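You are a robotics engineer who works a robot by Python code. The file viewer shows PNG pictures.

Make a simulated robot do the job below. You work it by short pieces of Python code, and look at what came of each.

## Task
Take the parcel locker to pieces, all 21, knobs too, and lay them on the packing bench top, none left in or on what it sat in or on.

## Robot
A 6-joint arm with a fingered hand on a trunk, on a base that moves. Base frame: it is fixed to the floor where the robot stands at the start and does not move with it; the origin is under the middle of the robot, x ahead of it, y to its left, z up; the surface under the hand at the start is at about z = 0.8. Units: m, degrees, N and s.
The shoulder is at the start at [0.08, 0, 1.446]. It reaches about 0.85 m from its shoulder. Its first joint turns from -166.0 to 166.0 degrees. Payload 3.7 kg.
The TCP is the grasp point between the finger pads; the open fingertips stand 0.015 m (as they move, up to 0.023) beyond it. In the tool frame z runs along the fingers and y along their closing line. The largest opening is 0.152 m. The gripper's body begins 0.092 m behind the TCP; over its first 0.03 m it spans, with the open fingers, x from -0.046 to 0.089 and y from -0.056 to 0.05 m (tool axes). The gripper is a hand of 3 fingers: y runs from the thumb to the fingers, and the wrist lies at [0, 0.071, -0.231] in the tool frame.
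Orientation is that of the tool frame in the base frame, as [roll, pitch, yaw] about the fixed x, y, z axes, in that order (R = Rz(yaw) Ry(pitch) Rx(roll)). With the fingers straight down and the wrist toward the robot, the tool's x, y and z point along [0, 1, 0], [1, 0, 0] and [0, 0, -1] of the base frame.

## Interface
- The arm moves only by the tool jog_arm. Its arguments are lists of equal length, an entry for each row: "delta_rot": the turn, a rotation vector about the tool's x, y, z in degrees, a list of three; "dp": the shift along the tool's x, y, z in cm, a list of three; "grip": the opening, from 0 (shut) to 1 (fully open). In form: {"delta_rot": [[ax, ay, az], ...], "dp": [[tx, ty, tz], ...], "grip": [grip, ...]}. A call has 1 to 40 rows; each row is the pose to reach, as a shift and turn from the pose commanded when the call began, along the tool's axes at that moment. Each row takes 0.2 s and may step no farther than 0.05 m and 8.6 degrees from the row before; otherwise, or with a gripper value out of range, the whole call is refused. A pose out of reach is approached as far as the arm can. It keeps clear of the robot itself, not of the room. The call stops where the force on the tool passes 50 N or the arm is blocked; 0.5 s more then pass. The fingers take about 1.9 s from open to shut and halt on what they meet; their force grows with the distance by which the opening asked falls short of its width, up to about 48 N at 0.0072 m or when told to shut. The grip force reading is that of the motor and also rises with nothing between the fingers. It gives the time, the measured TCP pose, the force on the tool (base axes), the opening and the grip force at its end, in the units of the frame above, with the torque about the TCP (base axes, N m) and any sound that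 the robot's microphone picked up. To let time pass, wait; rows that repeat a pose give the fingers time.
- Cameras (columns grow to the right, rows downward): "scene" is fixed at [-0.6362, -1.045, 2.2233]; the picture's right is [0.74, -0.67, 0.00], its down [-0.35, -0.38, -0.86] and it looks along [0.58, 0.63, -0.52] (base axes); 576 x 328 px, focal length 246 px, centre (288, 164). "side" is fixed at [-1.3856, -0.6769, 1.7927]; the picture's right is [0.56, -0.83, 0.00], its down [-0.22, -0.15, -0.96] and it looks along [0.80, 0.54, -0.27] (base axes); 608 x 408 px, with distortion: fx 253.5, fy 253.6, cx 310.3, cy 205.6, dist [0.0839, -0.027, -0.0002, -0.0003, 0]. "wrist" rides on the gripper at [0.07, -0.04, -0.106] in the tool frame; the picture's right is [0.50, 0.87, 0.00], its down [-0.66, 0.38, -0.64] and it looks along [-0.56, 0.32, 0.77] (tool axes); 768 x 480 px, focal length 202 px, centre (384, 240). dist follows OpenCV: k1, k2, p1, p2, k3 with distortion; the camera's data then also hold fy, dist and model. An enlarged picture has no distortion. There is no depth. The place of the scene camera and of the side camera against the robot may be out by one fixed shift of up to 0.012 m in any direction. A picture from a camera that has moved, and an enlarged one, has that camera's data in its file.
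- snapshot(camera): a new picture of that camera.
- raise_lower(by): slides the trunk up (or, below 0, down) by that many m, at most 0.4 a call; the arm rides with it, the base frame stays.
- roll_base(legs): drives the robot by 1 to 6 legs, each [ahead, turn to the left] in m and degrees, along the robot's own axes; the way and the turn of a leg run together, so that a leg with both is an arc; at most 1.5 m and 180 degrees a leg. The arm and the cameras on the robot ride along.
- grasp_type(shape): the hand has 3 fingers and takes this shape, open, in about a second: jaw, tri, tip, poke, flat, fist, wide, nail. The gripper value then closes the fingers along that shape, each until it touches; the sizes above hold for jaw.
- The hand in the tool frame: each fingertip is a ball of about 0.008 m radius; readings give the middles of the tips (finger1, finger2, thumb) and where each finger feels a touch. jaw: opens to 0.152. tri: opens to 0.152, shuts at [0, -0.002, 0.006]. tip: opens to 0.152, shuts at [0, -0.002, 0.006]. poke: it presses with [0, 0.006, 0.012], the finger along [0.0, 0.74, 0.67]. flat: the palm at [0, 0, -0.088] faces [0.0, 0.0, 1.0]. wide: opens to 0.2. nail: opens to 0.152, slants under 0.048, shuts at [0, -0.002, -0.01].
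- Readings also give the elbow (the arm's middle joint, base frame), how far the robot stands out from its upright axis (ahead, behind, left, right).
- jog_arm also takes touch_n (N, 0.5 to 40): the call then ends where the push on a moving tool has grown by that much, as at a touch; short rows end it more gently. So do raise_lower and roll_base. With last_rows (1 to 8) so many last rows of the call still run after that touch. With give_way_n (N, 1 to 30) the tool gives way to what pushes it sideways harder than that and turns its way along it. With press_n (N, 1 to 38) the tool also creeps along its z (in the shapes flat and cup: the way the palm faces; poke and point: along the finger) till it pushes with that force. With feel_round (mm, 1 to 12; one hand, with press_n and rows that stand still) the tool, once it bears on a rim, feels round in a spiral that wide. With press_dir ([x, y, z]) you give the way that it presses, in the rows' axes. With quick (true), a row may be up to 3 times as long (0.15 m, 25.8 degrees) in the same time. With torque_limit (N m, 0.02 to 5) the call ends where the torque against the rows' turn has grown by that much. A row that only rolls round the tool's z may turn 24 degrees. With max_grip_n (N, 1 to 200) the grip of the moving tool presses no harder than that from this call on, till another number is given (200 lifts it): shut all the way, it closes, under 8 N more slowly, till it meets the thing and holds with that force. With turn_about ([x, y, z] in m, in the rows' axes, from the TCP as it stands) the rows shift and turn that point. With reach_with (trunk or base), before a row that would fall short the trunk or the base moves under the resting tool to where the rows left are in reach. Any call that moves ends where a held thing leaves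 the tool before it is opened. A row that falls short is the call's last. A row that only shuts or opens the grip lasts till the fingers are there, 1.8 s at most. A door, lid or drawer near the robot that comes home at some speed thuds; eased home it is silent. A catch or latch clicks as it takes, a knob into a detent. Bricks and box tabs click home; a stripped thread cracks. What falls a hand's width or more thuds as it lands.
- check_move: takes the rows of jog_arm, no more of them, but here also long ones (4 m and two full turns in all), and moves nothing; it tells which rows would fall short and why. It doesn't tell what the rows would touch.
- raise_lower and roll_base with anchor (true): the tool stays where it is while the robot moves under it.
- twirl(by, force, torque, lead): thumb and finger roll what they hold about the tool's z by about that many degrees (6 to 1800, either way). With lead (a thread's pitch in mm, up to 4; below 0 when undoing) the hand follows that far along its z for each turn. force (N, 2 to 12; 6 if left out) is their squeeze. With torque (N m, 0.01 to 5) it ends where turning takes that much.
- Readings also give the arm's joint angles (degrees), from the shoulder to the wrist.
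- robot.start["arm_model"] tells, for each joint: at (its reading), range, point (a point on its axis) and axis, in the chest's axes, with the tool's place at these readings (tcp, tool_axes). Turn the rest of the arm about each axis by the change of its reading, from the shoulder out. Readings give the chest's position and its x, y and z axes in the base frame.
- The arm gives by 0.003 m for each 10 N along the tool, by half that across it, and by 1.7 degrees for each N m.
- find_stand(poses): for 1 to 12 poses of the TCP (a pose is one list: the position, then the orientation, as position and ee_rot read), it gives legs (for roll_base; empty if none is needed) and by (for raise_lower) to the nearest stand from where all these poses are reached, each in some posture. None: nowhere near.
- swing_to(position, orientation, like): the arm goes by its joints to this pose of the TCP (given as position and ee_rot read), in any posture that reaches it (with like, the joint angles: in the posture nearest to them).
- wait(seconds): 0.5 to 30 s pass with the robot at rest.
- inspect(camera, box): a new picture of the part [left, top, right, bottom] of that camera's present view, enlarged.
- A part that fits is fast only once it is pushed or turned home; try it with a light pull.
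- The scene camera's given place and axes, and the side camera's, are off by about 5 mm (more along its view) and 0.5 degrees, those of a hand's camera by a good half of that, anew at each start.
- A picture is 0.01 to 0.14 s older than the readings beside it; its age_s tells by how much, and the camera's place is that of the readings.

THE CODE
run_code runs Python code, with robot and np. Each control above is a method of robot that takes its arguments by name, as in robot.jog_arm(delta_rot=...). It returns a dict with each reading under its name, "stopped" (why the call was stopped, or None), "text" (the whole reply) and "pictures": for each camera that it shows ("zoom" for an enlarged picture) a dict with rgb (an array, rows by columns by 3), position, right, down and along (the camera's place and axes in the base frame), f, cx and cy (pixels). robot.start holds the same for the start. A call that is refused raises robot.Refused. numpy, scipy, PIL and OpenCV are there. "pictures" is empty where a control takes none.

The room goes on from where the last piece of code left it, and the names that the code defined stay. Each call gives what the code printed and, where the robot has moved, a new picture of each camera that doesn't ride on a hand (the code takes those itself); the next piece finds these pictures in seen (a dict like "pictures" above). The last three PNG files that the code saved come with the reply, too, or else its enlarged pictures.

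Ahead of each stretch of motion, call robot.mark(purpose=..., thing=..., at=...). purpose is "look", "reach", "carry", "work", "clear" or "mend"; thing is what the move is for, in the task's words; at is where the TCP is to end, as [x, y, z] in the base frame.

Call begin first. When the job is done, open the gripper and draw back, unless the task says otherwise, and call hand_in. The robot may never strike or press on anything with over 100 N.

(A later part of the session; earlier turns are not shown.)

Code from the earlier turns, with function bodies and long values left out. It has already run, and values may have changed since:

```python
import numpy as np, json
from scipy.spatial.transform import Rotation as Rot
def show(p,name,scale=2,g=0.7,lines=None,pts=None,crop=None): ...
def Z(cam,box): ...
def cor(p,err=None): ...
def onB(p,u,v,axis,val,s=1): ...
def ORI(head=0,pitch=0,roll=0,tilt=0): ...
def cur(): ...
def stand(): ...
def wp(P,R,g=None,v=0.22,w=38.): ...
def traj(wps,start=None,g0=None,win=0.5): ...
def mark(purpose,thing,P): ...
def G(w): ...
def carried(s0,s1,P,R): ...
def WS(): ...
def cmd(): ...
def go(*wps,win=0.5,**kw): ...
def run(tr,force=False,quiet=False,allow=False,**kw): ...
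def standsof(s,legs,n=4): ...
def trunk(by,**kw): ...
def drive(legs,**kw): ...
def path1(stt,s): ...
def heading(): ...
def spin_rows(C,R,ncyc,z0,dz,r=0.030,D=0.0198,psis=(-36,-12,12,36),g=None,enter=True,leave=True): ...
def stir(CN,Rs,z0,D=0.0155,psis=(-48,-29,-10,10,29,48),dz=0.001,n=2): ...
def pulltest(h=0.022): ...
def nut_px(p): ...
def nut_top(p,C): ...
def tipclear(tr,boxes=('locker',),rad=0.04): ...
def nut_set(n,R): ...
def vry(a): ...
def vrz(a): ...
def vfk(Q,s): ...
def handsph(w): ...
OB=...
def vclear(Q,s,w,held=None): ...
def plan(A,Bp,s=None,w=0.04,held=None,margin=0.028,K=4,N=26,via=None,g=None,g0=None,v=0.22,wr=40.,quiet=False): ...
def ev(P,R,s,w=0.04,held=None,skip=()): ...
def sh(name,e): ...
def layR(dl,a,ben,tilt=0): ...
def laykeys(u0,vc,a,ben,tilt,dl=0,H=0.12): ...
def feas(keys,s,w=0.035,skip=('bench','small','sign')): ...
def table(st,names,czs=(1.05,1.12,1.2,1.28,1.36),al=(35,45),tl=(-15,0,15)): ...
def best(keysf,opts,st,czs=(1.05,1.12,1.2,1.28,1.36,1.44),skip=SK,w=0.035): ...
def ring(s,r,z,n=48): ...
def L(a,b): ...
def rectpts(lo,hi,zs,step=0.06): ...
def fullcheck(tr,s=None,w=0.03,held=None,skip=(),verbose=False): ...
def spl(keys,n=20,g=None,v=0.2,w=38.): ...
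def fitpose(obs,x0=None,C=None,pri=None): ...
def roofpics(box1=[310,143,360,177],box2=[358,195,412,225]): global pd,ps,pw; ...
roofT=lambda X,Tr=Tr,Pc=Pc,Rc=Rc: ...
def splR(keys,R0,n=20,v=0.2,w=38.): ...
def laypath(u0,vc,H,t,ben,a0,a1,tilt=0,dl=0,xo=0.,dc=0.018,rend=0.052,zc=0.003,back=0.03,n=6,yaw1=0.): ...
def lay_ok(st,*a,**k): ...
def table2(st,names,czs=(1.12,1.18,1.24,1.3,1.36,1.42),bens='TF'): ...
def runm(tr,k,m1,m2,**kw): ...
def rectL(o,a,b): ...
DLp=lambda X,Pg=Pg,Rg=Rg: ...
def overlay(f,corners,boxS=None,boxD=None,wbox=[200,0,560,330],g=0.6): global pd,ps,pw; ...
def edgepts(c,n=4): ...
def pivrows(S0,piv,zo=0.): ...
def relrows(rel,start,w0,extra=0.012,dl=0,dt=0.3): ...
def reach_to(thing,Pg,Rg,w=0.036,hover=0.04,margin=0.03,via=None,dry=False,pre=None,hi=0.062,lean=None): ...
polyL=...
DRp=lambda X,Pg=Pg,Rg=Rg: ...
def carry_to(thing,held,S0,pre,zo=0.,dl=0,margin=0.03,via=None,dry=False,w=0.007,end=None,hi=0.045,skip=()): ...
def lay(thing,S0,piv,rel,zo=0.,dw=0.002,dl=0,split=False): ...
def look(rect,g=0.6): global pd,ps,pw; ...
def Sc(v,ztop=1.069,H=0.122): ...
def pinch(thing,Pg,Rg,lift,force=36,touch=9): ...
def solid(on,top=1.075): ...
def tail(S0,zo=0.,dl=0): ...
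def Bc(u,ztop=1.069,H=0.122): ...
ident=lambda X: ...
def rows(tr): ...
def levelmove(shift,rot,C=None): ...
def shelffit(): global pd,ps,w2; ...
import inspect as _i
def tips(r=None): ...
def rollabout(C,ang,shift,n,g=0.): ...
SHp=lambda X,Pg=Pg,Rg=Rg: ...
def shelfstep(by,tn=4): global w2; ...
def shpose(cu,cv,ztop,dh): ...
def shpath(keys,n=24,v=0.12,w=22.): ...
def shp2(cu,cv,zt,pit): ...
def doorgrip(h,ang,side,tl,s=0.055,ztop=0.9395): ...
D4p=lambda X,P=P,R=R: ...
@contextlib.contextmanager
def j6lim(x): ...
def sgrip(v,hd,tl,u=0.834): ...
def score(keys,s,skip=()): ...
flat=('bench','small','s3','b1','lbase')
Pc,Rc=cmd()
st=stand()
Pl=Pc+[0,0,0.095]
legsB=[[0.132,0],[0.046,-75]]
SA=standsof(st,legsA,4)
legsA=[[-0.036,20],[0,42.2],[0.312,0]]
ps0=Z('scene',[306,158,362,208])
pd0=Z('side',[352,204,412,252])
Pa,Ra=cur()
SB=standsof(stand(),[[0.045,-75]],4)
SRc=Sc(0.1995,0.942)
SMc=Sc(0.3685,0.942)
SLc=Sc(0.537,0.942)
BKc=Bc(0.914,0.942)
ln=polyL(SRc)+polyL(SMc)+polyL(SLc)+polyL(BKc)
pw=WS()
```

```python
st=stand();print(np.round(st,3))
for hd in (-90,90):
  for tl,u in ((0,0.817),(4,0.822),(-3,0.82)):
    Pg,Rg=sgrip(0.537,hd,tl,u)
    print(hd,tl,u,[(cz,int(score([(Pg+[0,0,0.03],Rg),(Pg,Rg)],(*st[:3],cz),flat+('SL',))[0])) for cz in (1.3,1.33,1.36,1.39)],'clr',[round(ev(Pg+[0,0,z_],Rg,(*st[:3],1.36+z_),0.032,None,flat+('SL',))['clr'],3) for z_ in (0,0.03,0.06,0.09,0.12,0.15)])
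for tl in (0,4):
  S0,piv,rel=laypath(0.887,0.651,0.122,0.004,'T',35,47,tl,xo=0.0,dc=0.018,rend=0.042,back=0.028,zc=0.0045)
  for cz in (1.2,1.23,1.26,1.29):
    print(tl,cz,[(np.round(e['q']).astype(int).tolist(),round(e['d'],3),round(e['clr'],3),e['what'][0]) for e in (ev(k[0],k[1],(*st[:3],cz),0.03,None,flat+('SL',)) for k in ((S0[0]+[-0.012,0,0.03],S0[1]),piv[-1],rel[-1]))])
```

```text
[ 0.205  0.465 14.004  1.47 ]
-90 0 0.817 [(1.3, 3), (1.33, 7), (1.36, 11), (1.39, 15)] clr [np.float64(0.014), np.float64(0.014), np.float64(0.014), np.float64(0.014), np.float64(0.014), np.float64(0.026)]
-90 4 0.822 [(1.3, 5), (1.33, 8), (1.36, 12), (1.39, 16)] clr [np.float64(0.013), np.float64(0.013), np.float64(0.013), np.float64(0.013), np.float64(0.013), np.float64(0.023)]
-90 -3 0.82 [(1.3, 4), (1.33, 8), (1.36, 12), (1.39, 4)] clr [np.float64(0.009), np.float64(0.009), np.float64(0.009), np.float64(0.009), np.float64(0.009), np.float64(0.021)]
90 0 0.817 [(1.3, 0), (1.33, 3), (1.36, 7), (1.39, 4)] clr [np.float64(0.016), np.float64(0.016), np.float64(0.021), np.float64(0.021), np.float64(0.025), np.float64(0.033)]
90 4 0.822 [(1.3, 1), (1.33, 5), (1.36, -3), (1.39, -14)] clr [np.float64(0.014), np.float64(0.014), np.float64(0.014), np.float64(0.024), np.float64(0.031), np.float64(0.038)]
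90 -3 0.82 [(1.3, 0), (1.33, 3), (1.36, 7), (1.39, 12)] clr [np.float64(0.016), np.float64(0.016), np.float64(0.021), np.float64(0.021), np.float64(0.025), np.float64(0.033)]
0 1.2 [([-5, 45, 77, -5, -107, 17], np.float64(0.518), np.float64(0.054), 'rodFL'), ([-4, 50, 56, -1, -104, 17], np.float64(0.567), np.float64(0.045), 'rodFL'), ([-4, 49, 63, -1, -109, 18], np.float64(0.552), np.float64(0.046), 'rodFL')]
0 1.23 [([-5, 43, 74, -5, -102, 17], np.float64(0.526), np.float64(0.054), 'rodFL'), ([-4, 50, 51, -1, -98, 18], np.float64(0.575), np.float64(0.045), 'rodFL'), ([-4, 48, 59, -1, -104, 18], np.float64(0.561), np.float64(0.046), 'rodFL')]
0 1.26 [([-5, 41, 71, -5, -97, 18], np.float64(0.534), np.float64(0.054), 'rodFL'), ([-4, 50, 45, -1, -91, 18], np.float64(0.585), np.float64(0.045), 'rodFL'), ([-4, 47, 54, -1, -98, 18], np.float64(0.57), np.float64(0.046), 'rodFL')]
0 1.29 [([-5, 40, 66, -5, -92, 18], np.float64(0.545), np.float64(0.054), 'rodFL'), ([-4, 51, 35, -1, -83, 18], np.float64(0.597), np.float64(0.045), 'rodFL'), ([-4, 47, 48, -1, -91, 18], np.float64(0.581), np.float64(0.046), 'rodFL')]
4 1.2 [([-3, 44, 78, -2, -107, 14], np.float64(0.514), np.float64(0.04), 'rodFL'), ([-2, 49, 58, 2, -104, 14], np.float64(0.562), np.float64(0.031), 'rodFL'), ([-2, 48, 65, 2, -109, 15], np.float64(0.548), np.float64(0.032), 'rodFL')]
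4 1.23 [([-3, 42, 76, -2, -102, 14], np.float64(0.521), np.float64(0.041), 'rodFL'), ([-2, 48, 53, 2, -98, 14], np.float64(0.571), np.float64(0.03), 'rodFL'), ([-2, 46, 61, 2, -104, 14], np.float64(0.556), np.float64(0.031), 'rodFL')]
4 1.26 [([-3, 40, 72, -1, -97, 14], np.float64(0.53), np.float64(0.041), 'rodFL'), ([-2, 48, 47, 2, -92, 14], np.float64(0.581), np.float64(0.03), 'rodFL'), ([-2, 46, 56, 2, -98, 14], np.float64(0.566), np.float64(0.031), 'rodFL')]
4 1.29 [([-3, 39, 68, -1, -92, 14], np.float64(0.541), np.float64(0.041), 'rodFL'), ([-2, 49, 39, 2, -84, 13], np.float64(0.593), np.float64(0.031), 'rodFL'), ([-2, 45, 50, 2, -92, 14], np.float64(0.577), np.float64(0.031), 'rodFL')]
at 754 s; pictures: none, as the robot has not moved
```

```python
Pg,Rg=sgrip(0.537,-90,0,0.819)
dz1=st[3]-1.35
B1=(Pg+[0,0,0.036+dz1],Rg)
with j6lim(-110): wps=plan(cmd(),B1,w=0.034,margin=0.035,g=G(0.034),N=36)
trR=traj(wps,start=cmd());fullcheck(trR,w=0.034,verbose=True)
# carry, tested ahead
s2=(*st[:3],1.35)
f=lambda X,P=Pg,R=Rg:(np.array(X)-P)@R
HS_=np.array([f(x) for x in edgepts(SLc,6)])
S0,piv,rel=laypath(0.887,0.651,0.122,0.004,'T',35,47,0,xo=-0.015,dc=0.018,rend=0.042,back=0.028,zc=0.0045)
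print(np.round([S0[0]+S0[1]@f(c) for c in SLc],4).tolist())
sv=OB.pop('SL')
pre=[wp(Pg+[-0.002,0.02,0.034],Rg,v=0.08),wp(Pg+[-0.004,0.055,0.044],Rg,v=0.12)]
B2=(S0[0]+[-0.014,0,0.03+0.085],S0[1])
with j6lim(-111): wps=plan((pre[-1][0],Rg),B2,s=s2,w=0.01,held=HS_,margin=0.035,N=36)
t_=traj(pre+wps,start=(Pg+[0,0,0.026],Rg));fullcheck(t_,s=s2,w=0.01,held=HS_,verbose=True)
for k in (0,0.5,1): sh('down',ev(B2[0]-[0,0,0.085*k],B2[1],(*st[:3],1.35-0.085*k),0.01,HS_))
OB['SL']=sv
```

```text
plan cost 2.49 len 0.35 clr 0.025 (rodL, sphere 8, at 35) own 0.044 zmax 1.086
[0.615 0.535 0.944] [ 17 -10 114  -2 -94 -55] d 0.394 clr 0.094 ('rodFL', np.int64(9)) col 0.045 jm 21(4)
[0.622 0.53  0.947] [ 18  -9 113   0 -95 -52] d 0.395 clr 0.087 ('rodFL', np.int64(9)) col 0.050 jm 20(4)
[0.634 0.522 0.952] [ 20  -8 113   2 -97 -46] d 0.398 clr 0.078 ('rodFL', np.int64(9)) col 0.058 jm 18(4)
[0.646 0.514 0.957] [ 22  -6 112   4 -98 -41] d 0.400 clr 0.071 ('rodFL', np.int64(9)) col 0.066 jm 17(4)
[0.657 0.507 0.963] [  23   -5  111    6 -100  -35] d 0.403 clr 0.067 ('rodFL', np.int64(9)) col 0.075 jm 15(4)
[0.669 0.499 0.968] [  24   -3  110    9 -101  -29] d 0.407 clr 0.062 ('rodFL', np.int64(6)) col 0.084 jm 14(4)
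[0.681 0.491 0.974] [  25   -1  109   11 -103  -22] d 0.411 clr 0.049 ('rodFL', np.int64(6)) col 0.094 jm 12(4)
[0.694 0.483 0.98 ] [  26    1  108   14 -104  -15] d 0.415 clr 0.039 ('rodFL', np.int64(6)) col 0.105 jm 11(4)
[0.708 0.474 0.986] [  27    3  107   17 -105   -8] d 0.421 clr 0.034 ('rodFL', np.int64(6)) col 0.117 jm 10(4)
[0.723 0.466 0.993] [  27    6  105   20 -105   -1] d 0.428 clr 0.035 ('rodFL', np.int64(8)) col 0.130 jm 10(4)
[0.738 0.458 1.   ] [  28    8  103   23 -106    7] d 0.436 clr 0.038 ('rodFL', np.int64(7)) col 0.144 jm 9(4)
[0.754 0.451 1.007] [  28   11  100   25 -106   14] d 0.444 clr 0.047 ('rodFL', np.int64(7)) col 0.159 jm 9(4)
[0.768 0.445 1.014] [  28   14   98   28 -106   22] d 0.453 clr 0.041 ('rodFL', np.int64(5)) col 0.175 jm 9(4)
[0.782 0.441 1.021] [  28   18   95   30 -106   30] d 0.462 clr 0.034 ('rodFL', np.int64(5)) col 0.190 jm 9(4)
[0.794 0.439 1.028] [  28   21   92   33 -106   38] d 0.472 clr 0.041 ('rodFL', np.int64(13)) col 0.206 jm 9(4)
[0.804 0.439 1.035] [  27   24   89   34 -106   46] d 0.481 clr 0.037 ('rodFL', np.int64(13)) col 0.222 jm 9(4)
[0.811 0.441 1.041] [  27   27   86   36 -106   55] d 0.490 clr 0.034 ('rodFL', np.int64(13)) col 0.237 jm 9(4)
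[0.815 0.447 1.047] [  26   30   84   37 -106   63] d 0.499 clr 0.033 ('rodFL', np.int64(13)) col 0.252 jm 9(4)
[0.818 0.455 1.054] [  24   33   80   38 -106   71] d 0.508 clr 0.035 ('rodFL', np.int64(13)) col 0.267 jm 9(4)
[0.82  0.468 1.061] [  23   37   77   39 -106   80] d 0.519 clr 0.041 ('rodFL', np.int64(13)) col 0.283 jm 9(4)
[0.82  0.485 1.069] [  21   40   72   40 -106   88] d 0.530 clr 0.045 ('rodL', np.int64(8)) col 0.300 jm 9(4)
[0.82  0.508 1.078] [  19   44   67   41 -106   95] d 0.544 clr 0.031 ('rodL', np.int64(8)) col 0.319 jm 9(4)
[0.819 0.525 1.084] [  17   47   62   42 -106   99] d 0.554 clr 0.025 ('rodL', np.int64(8)) col 0.331 jm 9(4)
[0.819 0.532 1.086] [  16   48   60   42 -105  100] d 0.558 clr 0.025 ('rodL', np.int64(8)) col 0.336 jm 10(4)
n 24 dmax 0.558 jm 9 clr 0.025 ('rodL', np.int64(8)) @ 23 own 0.045 step [2 4 6 3 2 9]
[[0.909, 0.579, 0.8718], [0.909, 0.723, 0.8718], [1.0089, 0.723, 0.8019], [1.0089, 0.579, 0.8019]]
plan cost 0.70 len 0.12 clr 0.016 (wall, sphere 15, at 35) own 0.154 zmax 0.984
[0.819 0.535 0.957] [  16   48   59   41 -104   99] d 0.560 clr 0.002 ('BK', np.int64(29)) col 0.156 jm 11(4)
[0.818 0.544 0.961] [  15   47   60   42 -104  101] d 0.558 clr 0.007 ('BK', np.int64(30)) col 0.155 jm 11(4)
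[0.817 0.56  0.966] [  13   47   62   42 -104  103] d 0.555 clr 0.011 ('rodFL', np.int64(10)) col 0.154 jm 11(4)
[0.817 0.578 0.971] [  11   48   63   41 -104  104] d 0.553 clr 0.014 ('rodFL', np.int64(10)) col 0.154 jm 11(4)
[0.82  0.591 0.973] [   9   48   63   39 -104  102] d 0.552 clr 0.024 ('rodFL', np.int64(10)) col 0.155 jm 11(4)
[0.826 0.6   0.974] [   7   48   64   36 -105   96] d 0.550 clr 0.033 ('rodFL', np.int64(10)) col 0.157 jm 10(4)
[0.832 0.607 0.973] [   5   47   65   33 -105   91] d 0.548 clr 0.038 ('lbase', np.int64(15)) col 0.159 jm 10(4)
[0.838 0.613 0.973] [   4   47   66   30 -106   84] d 0.546 clr 0.036 ('lbase', np.int64(15)) col 0.161 jm 9(4)
[0.844 0.619 0.973] [   2   46   67   27 -106   78] d 0.544 clr 0.035 ('lbase', np.int64(15)) col 0.163 jm 9(4)
[0.849 0.625 0.973] [   1   45   68   24 -107   72] d 0.541 clr 0.035 ('lbase', np.int64(15)) col 0.166 jm 8(4)
[0.854 0.629 0.973] [   0   45   69   21 -107   66] d 0.539 clr 0.036 ('lbase', np.int64(15)) col 0.169 jm 8(4)
[0.859 0.633 0.973] [  -1   44   70   18 -107   59] d 0.537 clr 0.039 ('lbase', np.int64(15)) col 0.172 jm 8(4)
[0.864 0.636 0.974] [  -2   43   70   15 -107   53] d 0.535 clr 0.038 ('BK', np.int64(15)) col 0.175 jm 8(4)
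[0.869 0.638 0.975] [  -3   43   71   11 -107   46] d 0.533 clr 0.034 ('BK', np.int64(15)) col 0.178 jm 8(4)
[0.875 0.639 0.976] [  -3   42   72    8 -106   39] d 0.532 clr 0.036 ('BK', np.int64(15)) col 0.181 jm 9(4)
[0.881 0.639 0.978] [  -3   41   72    5 -105   33] d 0.530 clr 0.035 ('wall', np.int64(33)) col 0.184 jm 10(4)
[0.889 0.638 0.98 ] [  -4   41   73    1 -103   26] d 0.530 clr 0.031 ('wall', np.int64(33)) col 0.188 jm 12(4)
[0.899 0.637 0.982] [  -4   40   73   -2 -101   21] d 0.529 clr 0.024 ('wall', np.int64(33)) col 0.192 jm 14(4)
[0.905 0.636 0.983] [ -4  40  73  -4 -99  18] d 0.530 clr 0.018 ('wall', np.int64(33)) col 0.195 jm 16(4)
[0.908 0.636 0.984] [ -4  39  72  -5 -98  16] d 0.530 clr 0.016 ('wall', np.int64(33)) col 0.196 jm 17(4)
n 20 dmax 0.560 jm 8 clr 0.002 ('BK', np.int64(29)) @ 0 own 0.154 step [2 1 1 3 3 7]
down [ -4  39  72  -5 -98  16] d 0.530 clr 0.016 ('wall', np.int64(15)) col 0.196 jm 17(4)
down [ -4  39  72  -5 -98  16] d 0.530 clr 0.016 ('wall', np.int64(15)) col 0.196 jm 17(4)
down [ -4  39  72  -5 -98  16] d 0.530 clr 0.016 ('wall', np.int64(15)) col 0.196 jm 17(4)
at 754 s; pictures: none, as the robot has not moved
```

```python
cm=robot.check_move(**rows(trR))['text'];print(cm[:100]);assert cm.startswith('every')
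mark('reach','lower left side panel',Pg)
r=run(trR)
P,R=cur();assert np.linalg.norm(P[:2]-Pg[:2])<0.004
r=trunk(-(P[2]-Pg[2]-0.036))
ln=polyL(SLc)
pw=Z('wrist',[200,60,560,360]);show(cor(pw),'c.png',1.2,g=0.6,lines=ln)
ps=Z('scene',[300,152,350,196]);show(cor(ps),'a.png',1.6,g=0.6,lines=ln)
pd=Z('side',[352,200,402,240]);show(cor(pd),'b.png',1.5,g=0.6,lines=ln)
```

```text
every row is in reach
fingertips at the last pose, as now bent (base frame): [[0.975, 0.161, 1.081],
rows 24 OK lo [  16  -10   60   -2 -106  -55] hi [ 28  48 114  42 -94 100] step [2 4 6 3 2 9] dmax 0.558 clr 0.045 elbow/column @ 0
t 759.7 P [0.8179 0.5309 1.0881] z [-0.002 -0.002 -1.   ] y [-0.001 -1.     0.002] F [-0.8  0.1  0.2] M [ 0.01 -0.01  0.01] w 0.0347 ff 0.1 q [  16   48   61   42 -106  100] stand [ 0.205  0.465 14.039  1.47 ] stopped None ["joints allow a turn about the tool's z of: [70.0, -20.0]", 'stops so far: 1, the hardest at 52 N']
t 761.7 P [0.8187 0.5312 0.9648] z [ 0.003  0.002 -1.   ] y [ 0.003 -1.    -0.002] F [ 0.4  0.2 -0.6] M [0.01 0.01 0.  ] w 0.0347 ff 0.1 q [  17   48   61   42 -106  100] stand [ 0.207  0.465 14.039  1.35 ] stopped None ['stops so far: 1, the hardest at 52 N']
at 762 s; pictures: scene, side, c.png, a.png, b.png
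```

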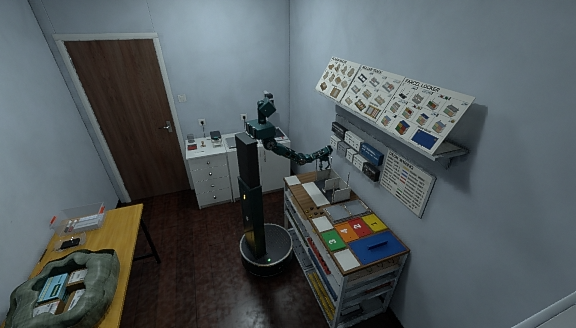

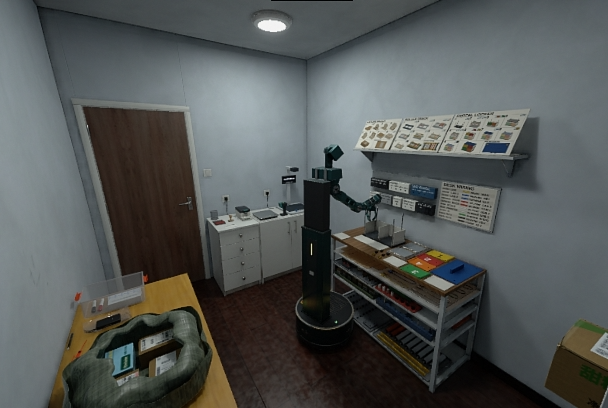

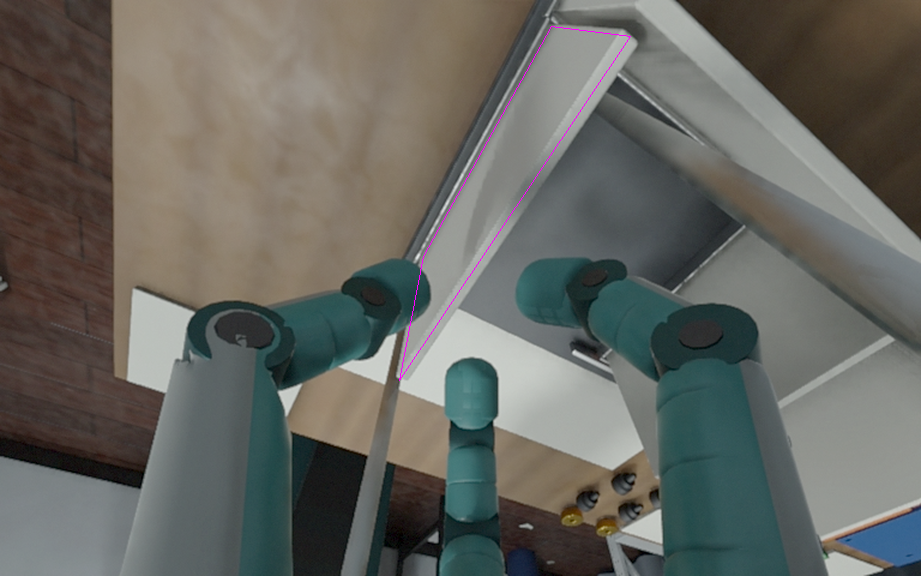

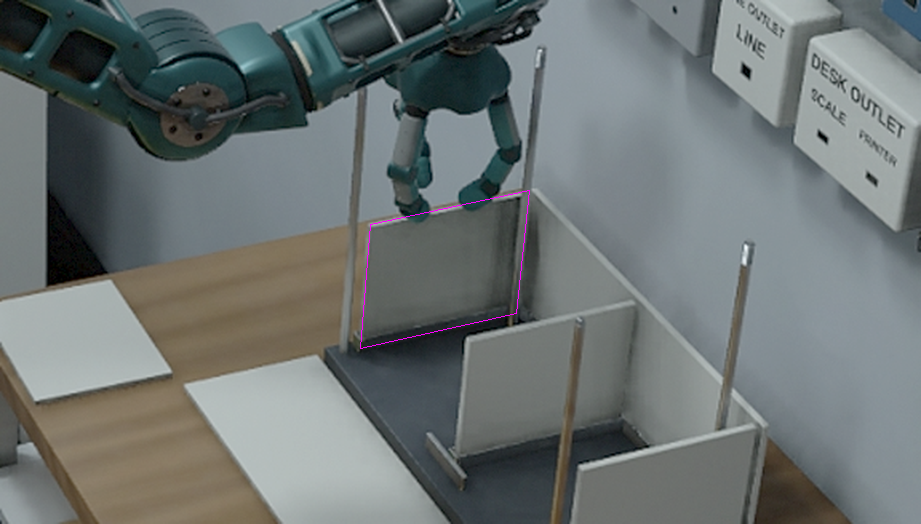

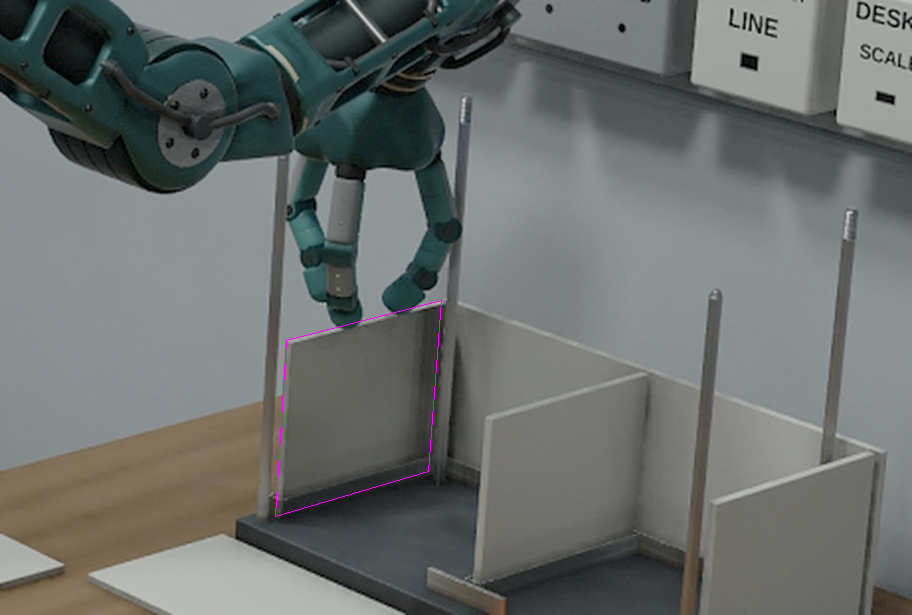

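```python
SLp=pinch('lower left side panel',Pg,Rg,0.026);tips()
overlay(SLp,SLc,boxS=[300,152,350,196],boxD=[352,200,402,240])
```

```text
rows 5 OK lo [  16   46   56   41 -105   96] hi [  17   47   61   42 -101  100] step [0 0 2 0 1 1] dmax 0.567 clr 0.035 h0/locker @ 4
t 763.4 P [0.8188 0.5314 0.9312] z [ 0.002  0.002 -1.   ] y [ 0.003 -1.    -0.002] F [ 0.2 -0.2 -0.8] M [ 0.   -0.01  0.  ] w 0.0347 ff 0.0 q [  16   47   55   41 -100   96] stand [ 0.208  0.465 14.039  1.35 ] stopped None ["joints allow a turn about the tool's z of: [70.0, -30.0]", 'stops so far: 1, the hardest at 52 N']
t 765.3 P [0.8186 0.5313 0.9307] z [ 0.002  0.    -1.   ] y [ 0.003 -1.     0.   ] F [0.3 0.  0.5] M [-0.01 -0.04 -0.01] w 0.0099 ff 35.8 q [  16   47   55   41 -100   96] stand [ 0.208  0.465 14.039  1.35 ] stopped None ['mean force: [-0.07, 0.04, 0.01]', 'touch: [[0.0035, -0.0007, 0.006], [-0.0042, -0.001, 0.0063], [-0.0003, -0.0082, 0.0067]]', "joints allow a turn about the tool's z of: [70.0, -30.0]", 'stops so far: 1, the hardest at 52 N']
rows 7 OK lo [  17   46   56   41 -105   96] hi [  17   47   60   42 -101   99] step [0 0 1 0 1 1] dmax 0.566 clr 0.038 h0/locker @ 0
t 767.1 P [0.8186 0.5323 0.9562] z [ 0.002  0.002 -1.   ] y [ 0.003 -1.    -0.002] F [ 0.4 -1.1 -0.6] M [-0.    0.01 -0.01] w 0.0097 ff 36.0 q [  16   47   59   42 -104   99] stand [ 0.208  0.465 14.039  1.35 ] stopped None ['touch: [-, [-0.0042, -0.0006, 0.0057], [-0.0004, -0.0076, 0.0053]]', "joints allow a turn about the tool's z of: [70.0, -40.0]", 'stops so far: 1, the hardest at 52 N']
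tips tool [[0.007, 0.0031, 0.0031], [-0.0062, 0.0031, 0.002], [0.0, -0.0126, 0.0069]] touch [None, [-0.0042, -0.0006, 0.0057], [-0.0004, -0.0076, 0.0053]]
tips bench [[0.8256, 0.5293, 0.9531], [0.8124, 0.5292, 0.9542], [0.8186, 0.5449, 0.9493]]
at 767 s; pictures: scene, side, a.png, b.png, c.png
```

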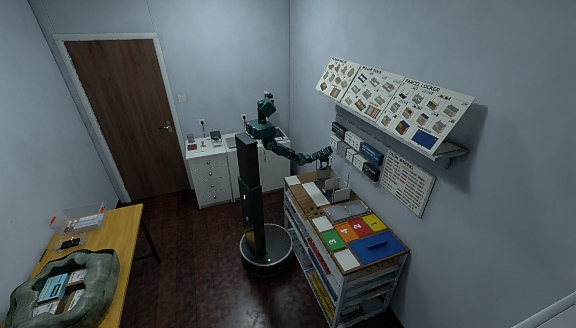

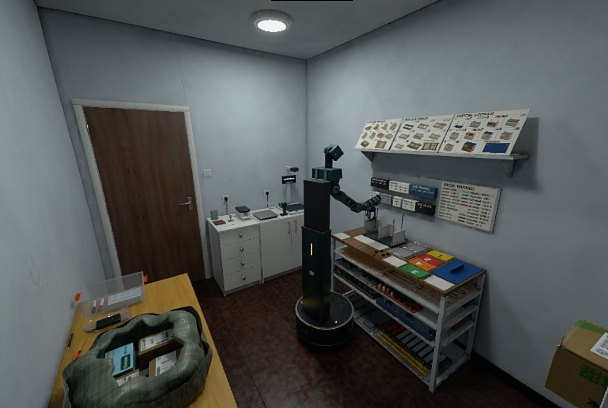

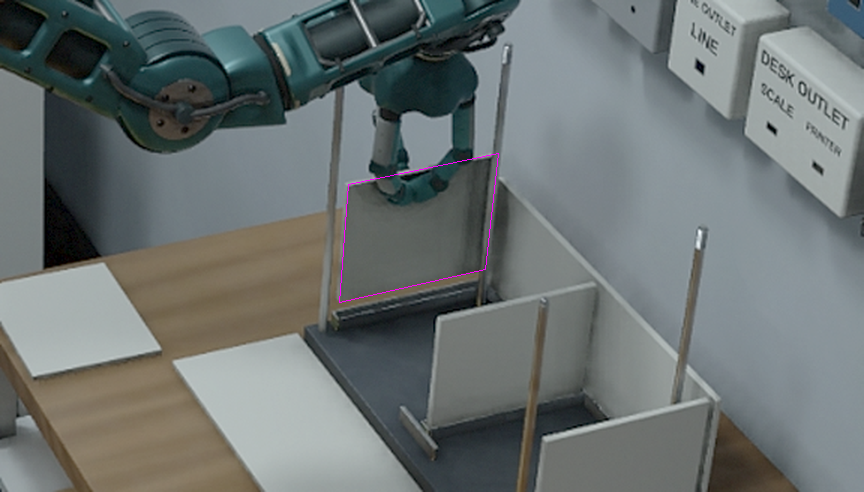

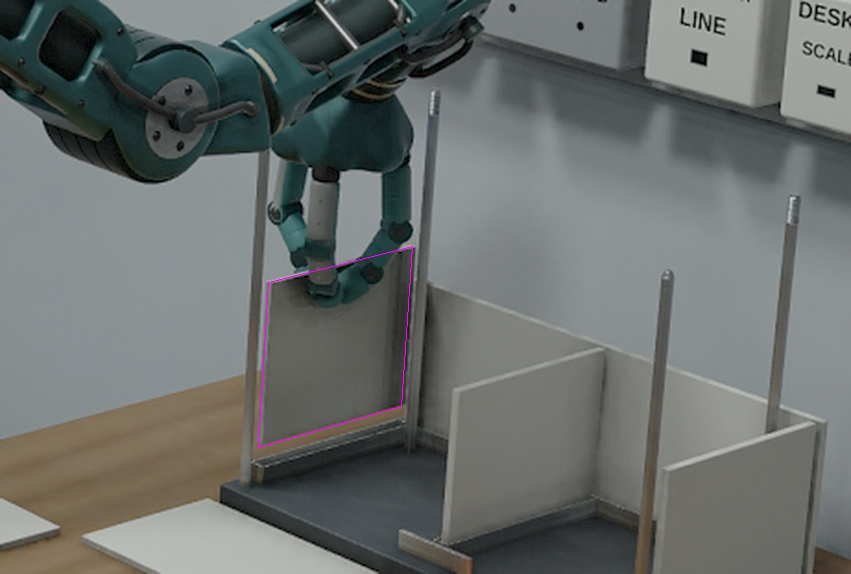

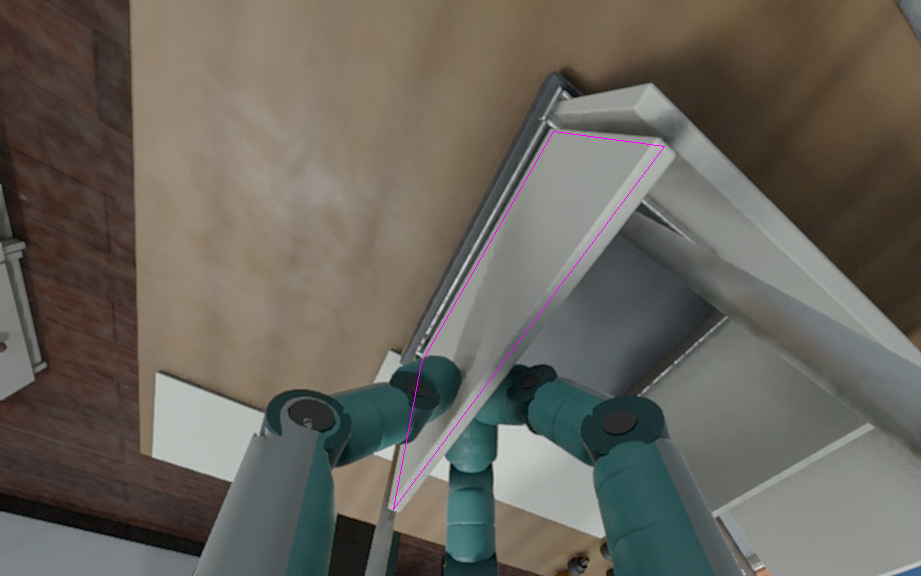

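```python
OB.pop('SL');st=stand();Pc,Rc=cmd()
HS_=np.array([SLp(x) for x in edgepts(SLc,6)])
pre=[wp(Pc+[-0.002,0.02,0.008],Rc,v=0.08),wp(Pc+[-0.003,0.055,0.018],Rc,v=0.12)]
B2=(S0[0]+[-0.014,0,0.03+0.085],S0[1])
with j6lim(-111): wps=plan((pre[-1][0],Rc),B2,w=0.01,held=HS_,margin=0.035,N=36)
trc=traj(pre+wps,start=(Pc,Rc));fullcheck(trc[2:],w=0.01,held=HS_)
cm=robot.check_move(**rows(trc))['text'];print(cm[:100]);assert cm.startswith('every')
mark('carry','lower left side panel',piv[-1][0])
r=run(trc)
r=trunk(-0.085)
P,R=cur();X=[P+R@SLp(c) for c in SLc];print(np.round(X,4).tolist())
ln=polyL(X)+rectL([0.887,0.579,0.803],[0.122,0,0],[0,0.144,0])
pw=WS();show(cor(pw),'c.png',1.4,g=0.6,lines=ln)
ps=Z('scene',[300,150,350,194]);show(cor(ps),'a.png',1.6,g=0.6,lines=ln)
pd=Z('side',[350,204,400,244]);show(cor(pd),'b.png',1.5,g=0.6,lines=ln)
```

```text
plan cost 0.70 len 0.11 clr 0.016 (wall, sphere 33, at 35) own 0.154 zmax 0.984
n 18 dmax 0.553 jm 8 clr 0.011 ('rodFL', np.int64(10)) @ 0 own 0.155 step [2 1 1 3 3 7]
every row is in reach
fingertips at the last pose, as now bent (base frame): [[1.087, 0.25, 0.984], 
rows 20 OK lo [  -4   39   60   -5 -107   17] hi [ 16  47  73  42 -98 104] step [2 1 1 3 3 7] dmax 0.558 clr 0.063 h0/locker @ 0
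t 771.6 P [0.9087 0.6354 0.9809] z [ 0.819 -0.011 -0.574] y [ 0.574 -0.001  0.819] F [ 0.1 -0.2 -0.5] M [-0.06  0.01 -0.04] w 0.0094 ff 36.3 q [ -4  40  72  -5 -97  17] stand [ 0.208  0.465 14.039  1.35 ] stopped None ['touch: [-, -, [-0.0002, -0.0082, 0.0053]]', "joints allow a turn about the tool's z of: [140.0, -190.0]", 'stops so far: 1, the hardest at 52 N']
t 773.2 P [0.9082 0.6355 0.8983] z [ 0.819 -0.009 -0.574] y [ 0.574 -0.     0.819] F [-0.   0.6 -0.6] M [-0.02  0.04 -0.01] w 0.0094 ff 36.2 q [ -4  40  72  -5 -97  17] stand [ 0.206  0.465 14.039  1.267] stopped None ['touch: [-, -, [-0.0002, -0.0079, 0.0066]]', 'stops so far: 1, the hardest at 52 N']
[[0.895, 0.5791, 0.9003], [0.8966, 0.723, 0.8997], [0.9965, 0.7217, 0.8297], [0.995, 0.5777, 0.8303]]
at 773 s; pictures: scene, side, c.png, a.png, b.png
```

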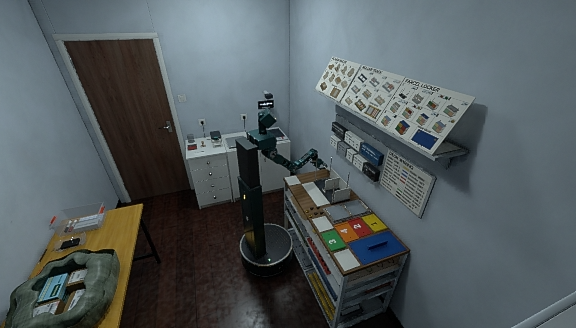

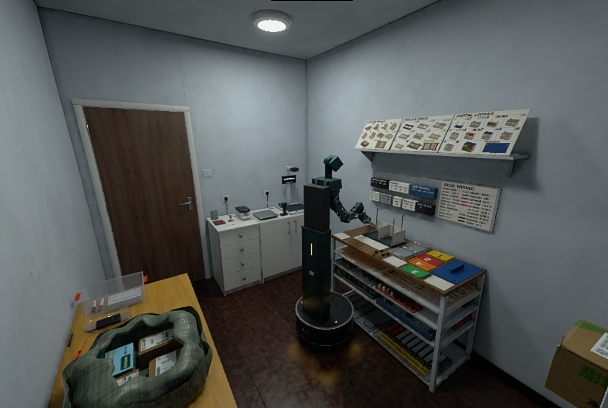

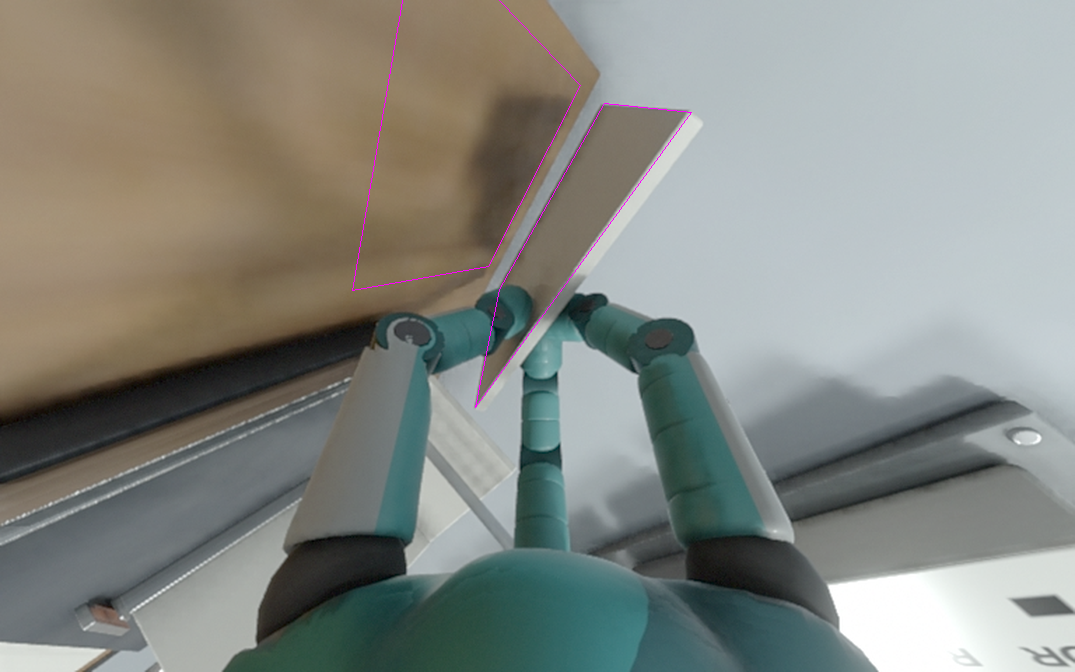

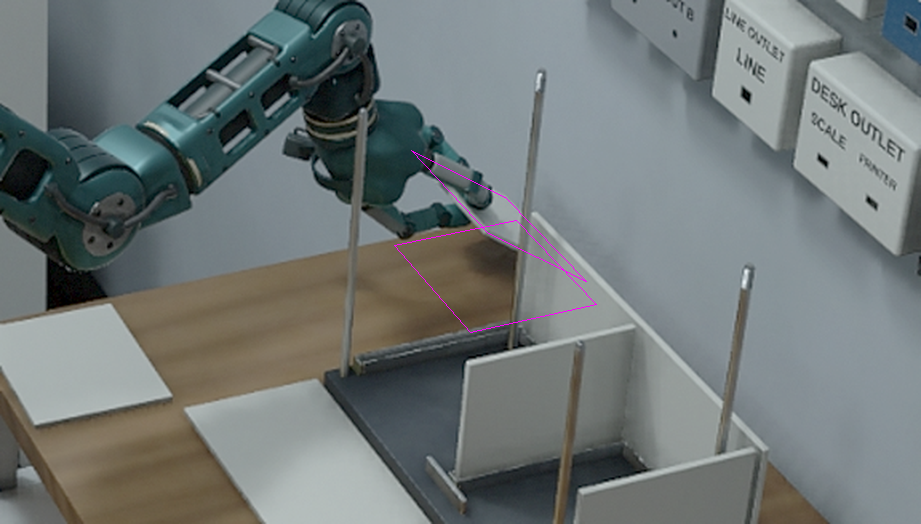

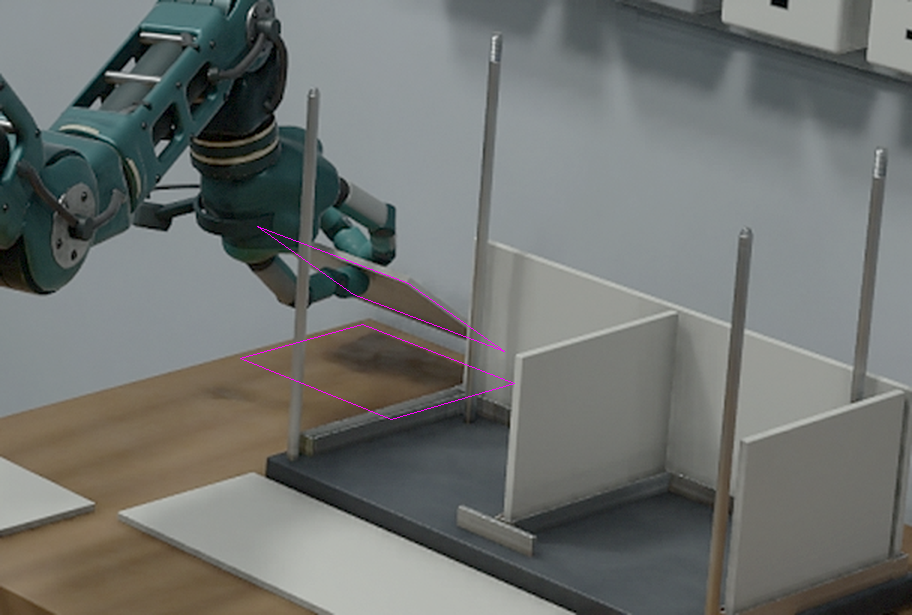

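```python
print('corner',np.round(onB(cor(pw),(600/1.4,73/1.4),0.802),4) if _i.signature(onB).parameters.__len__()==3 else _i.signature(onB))
fullcheck([(k[0],k[1],0) for k in piv+list(rel)],w=0.04,skip=flat)
r=run(traj(tail(S0,0.),start=cmd()))
r=lay('lower left side panel',S0,piv,rel,zo=0.,dw=0.)
look((0.887,1.009,0.579,0.723))
```

```text
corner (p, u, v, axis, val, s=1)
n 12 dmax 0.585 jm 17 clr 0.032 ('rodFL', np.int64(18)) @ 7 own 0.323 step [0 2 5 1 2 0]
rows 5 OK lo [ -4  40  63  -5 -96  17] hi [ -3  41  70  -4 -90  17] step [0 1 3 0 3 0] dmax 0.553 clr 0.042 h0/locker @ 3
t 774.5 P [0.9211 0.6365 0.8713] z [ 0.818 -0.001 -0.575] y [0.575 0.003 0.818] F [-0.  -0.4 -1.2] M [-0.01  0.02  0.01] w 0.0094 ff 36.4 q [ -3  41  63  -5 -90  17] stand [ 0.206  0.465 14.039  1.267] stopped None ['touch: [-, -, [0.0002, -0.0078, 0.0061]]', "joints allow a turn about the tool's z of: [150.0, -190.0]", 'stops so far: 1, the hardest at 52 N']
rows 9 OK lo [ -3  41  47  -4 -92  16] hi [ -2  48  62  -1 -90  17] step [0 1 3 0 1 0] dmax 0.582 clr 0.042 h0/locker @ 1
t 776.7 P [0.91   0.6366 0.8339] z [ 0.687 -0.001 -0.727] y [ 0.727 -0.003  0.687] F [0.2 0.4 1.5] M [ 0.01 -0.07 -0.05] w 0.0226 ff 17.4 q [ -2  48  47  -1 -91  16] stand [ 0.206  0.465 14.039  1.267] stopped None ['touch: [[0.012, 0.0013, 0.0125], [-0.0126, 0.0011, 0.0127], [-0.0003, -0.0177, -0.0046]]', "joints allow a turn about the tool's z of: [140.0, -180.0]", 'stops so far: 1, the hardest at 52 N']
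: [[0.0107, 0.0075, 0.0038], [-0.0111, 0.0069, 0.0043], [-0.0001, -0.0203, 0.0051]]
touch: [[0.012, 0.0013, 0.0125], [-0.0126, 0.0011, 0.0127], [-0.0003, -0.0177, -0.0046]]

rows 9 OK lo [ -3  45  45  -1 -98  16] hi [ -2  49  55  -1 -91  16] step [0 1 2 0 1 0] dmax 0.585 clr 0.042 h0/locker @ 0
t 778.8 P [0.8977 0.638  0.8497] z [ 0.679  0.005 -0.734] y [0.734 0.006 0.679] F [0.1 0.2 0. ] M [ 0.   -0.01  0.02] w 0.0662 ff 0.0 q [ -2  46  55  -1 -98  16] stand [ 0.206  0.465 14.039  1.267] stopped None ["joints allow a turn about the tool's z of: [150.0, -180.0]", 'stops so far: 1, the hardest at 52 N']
at 779 s; pictures: scene, side, a.png, b.png, c.png
```

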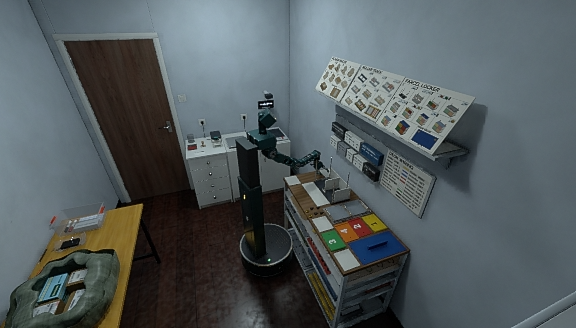

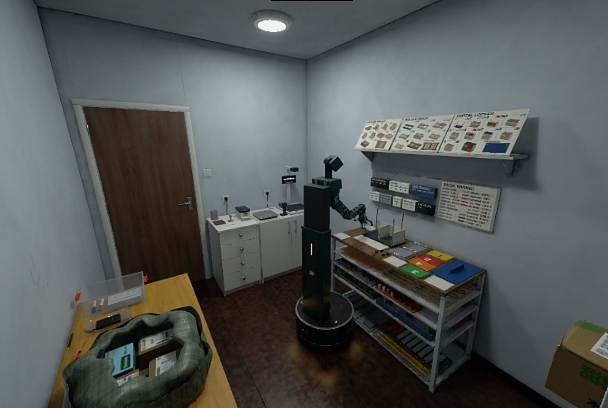

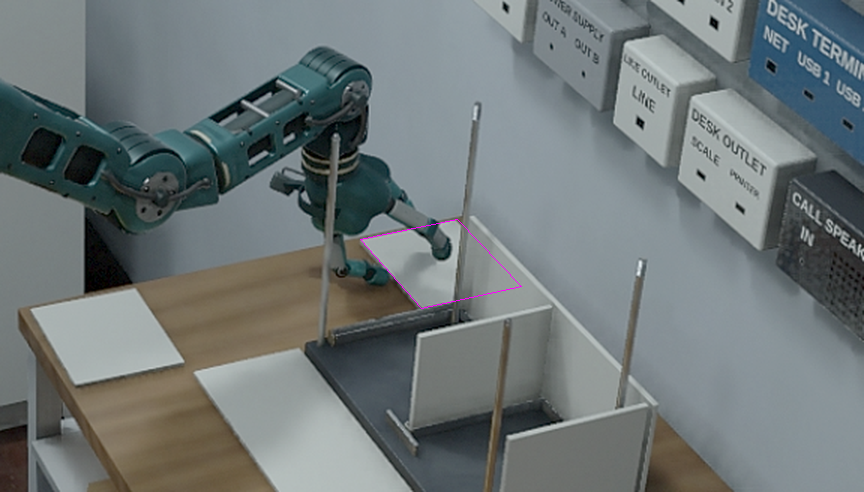

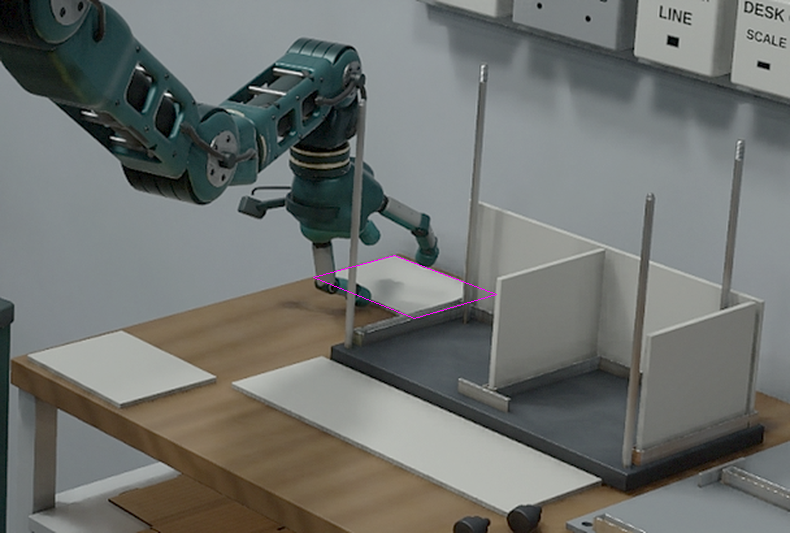

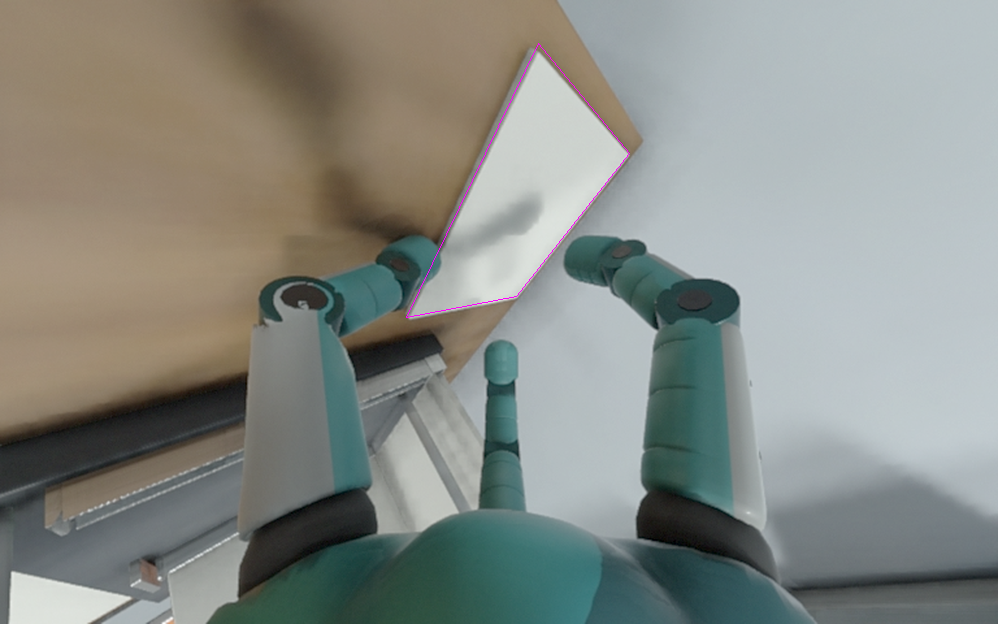

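```python
OB['s4']=([0.887,0.578,0.8],[1.009,0.723,0.808])
st=stand();Pc,Rc=cur();dzu=0.10;s2=(*st[:3],st[3]+dzu)
A=(Pc+[0,0,dzu],Rc)
def pathinfo(tr,s,w,held=None,a=0,b=None,skip=()):
    es=[ev(P,R,s,w,held,skip) for P,R,g in tr];i=int(np.argmin([e['clr'] for e in es[a:b]]))+a
    Ps=np.array([t[0] for t in tr]);rot=sum(np.degrees(Rot.from_matrix(x[1].T@y[1]).magnitude()) for x,y in zip(tr[:-1],tr[1:]))
    print('  rows',len(tr),'len %.2f'%np.linalg.norm(np.diff(Ps,axis=0),axis=1).sum(),'rot %.0f'%rot,'clr %.3f'%es[i]['clr'],es[i]['what'],'@',i,'jm %.0f'%min(e['jm'] for e in es),'dmax %.3f'%max(e['d'] for e in es),'own %.3f'%min(e['col'] for e in es),'zmax %.2f'%Ps[:,2].max(),'umin %.2f'%Ps[:,0].min())
    return es[i]['clr'],min(e['jm'] for e in es)
CAND={}
for hd in (-90,90):
    Pg,Rg=sgrip(0.3685,hd,0,0.83);print('heading',hd)
    with j6lim(-111): wps=plan(A,(Pg+[0,0,0.06],Rg),s=s2,w=0.04,margin=0.035,g=G(0.034),N=40,quiet=True)
    t_=traj(wps+[wp(Pg+[0,0,0.036],Rg,v=0.1)],start=A);pathinfo(t_,s2,0.04,b=-3);CAND['reach',hd]=t_
    f=lambda X,P=Pg,R=Rg:(np.array(X)-P)@R
    Hm=np.array([f(x) for x in edgepts(SMc,8)])
    S0,piv,rel=laypath(0.755,0.651,0.122,0.004,'T',35,47,0,xo=0.004*np.sign(hd),dc=0.018,rend=0.042,back=0.028,zc=0.0045)
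    sv=OB.pop('SM')
    A1=(Pg+[0,0,0.026],Rg);pre=[wp(Pg+[-0.02,0.004,0.032],Rg,v=0.08)]
    for via in (((0.62,0.52,0.97),ORI(hd/2,35,0,0)),((0.82,0.53,1.0),ORI(hd/3,30,0,0))):
        with j6lim(-111): wps=plan((pre[-1][0],Rg),(S0[0]+[-0.014,0,0.045],S0[1]),s=s2,w=0.01,held=Hm,margin=0.035,N=50,via=via,quiet=True,K=5)
        t_=traj(pre+wps+tail(S0),start=A1);pathinfo(t_,s2,0.01,Hm,a=4,b=-5);CAND['carry',hd,via[0][0]]=t_
    OB['SM']=sv
```

```text
heading -90
  rows 33 len 0.62 rot 190 clr -0.014 ('rodL', np.int64(5)) @ 18 jm 7 dmax 0.604 own 0.302 zmax 1.01 umin 0.78
  rows 35 len 0.87 rot 196 clr 0.002 ('rodFL', np.int64(18)) @ 22 jm 4 dmax 0.603 own 0.050 zmax 1.09 umin 0.62
  rows 40 len 0.63 rot 226 clr -0.014 ('rodL', np.int64(5)) @ 14 jm 2 dmax 0.604 own 0.132 zmax 1.01 umin 0.76
heading 90
  rows 33 len 0.81 rot 149 clr 0.004 ('rodFL', np.int64(5)) @ 17 jm 7 dmax 0.601 own 0.330 zmax 1.01 umin 0.79
  rows 45 len 0.78 rot 271 clr 0.008 ('rodFL', np.int64(17)) @ 18 jm 10 dmax 0.574 own 0.055 zmax 1.09 umin 0.68
  rows 36 len 0.95 rot 150 clr -0.006 ('rodFL', np.int64(5)) @ 15 jm 7 dmax 0.601 own 0.133 zmax 0.99 umin 0.73
at 779 s; pictures: none, as the robot has not moved
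```

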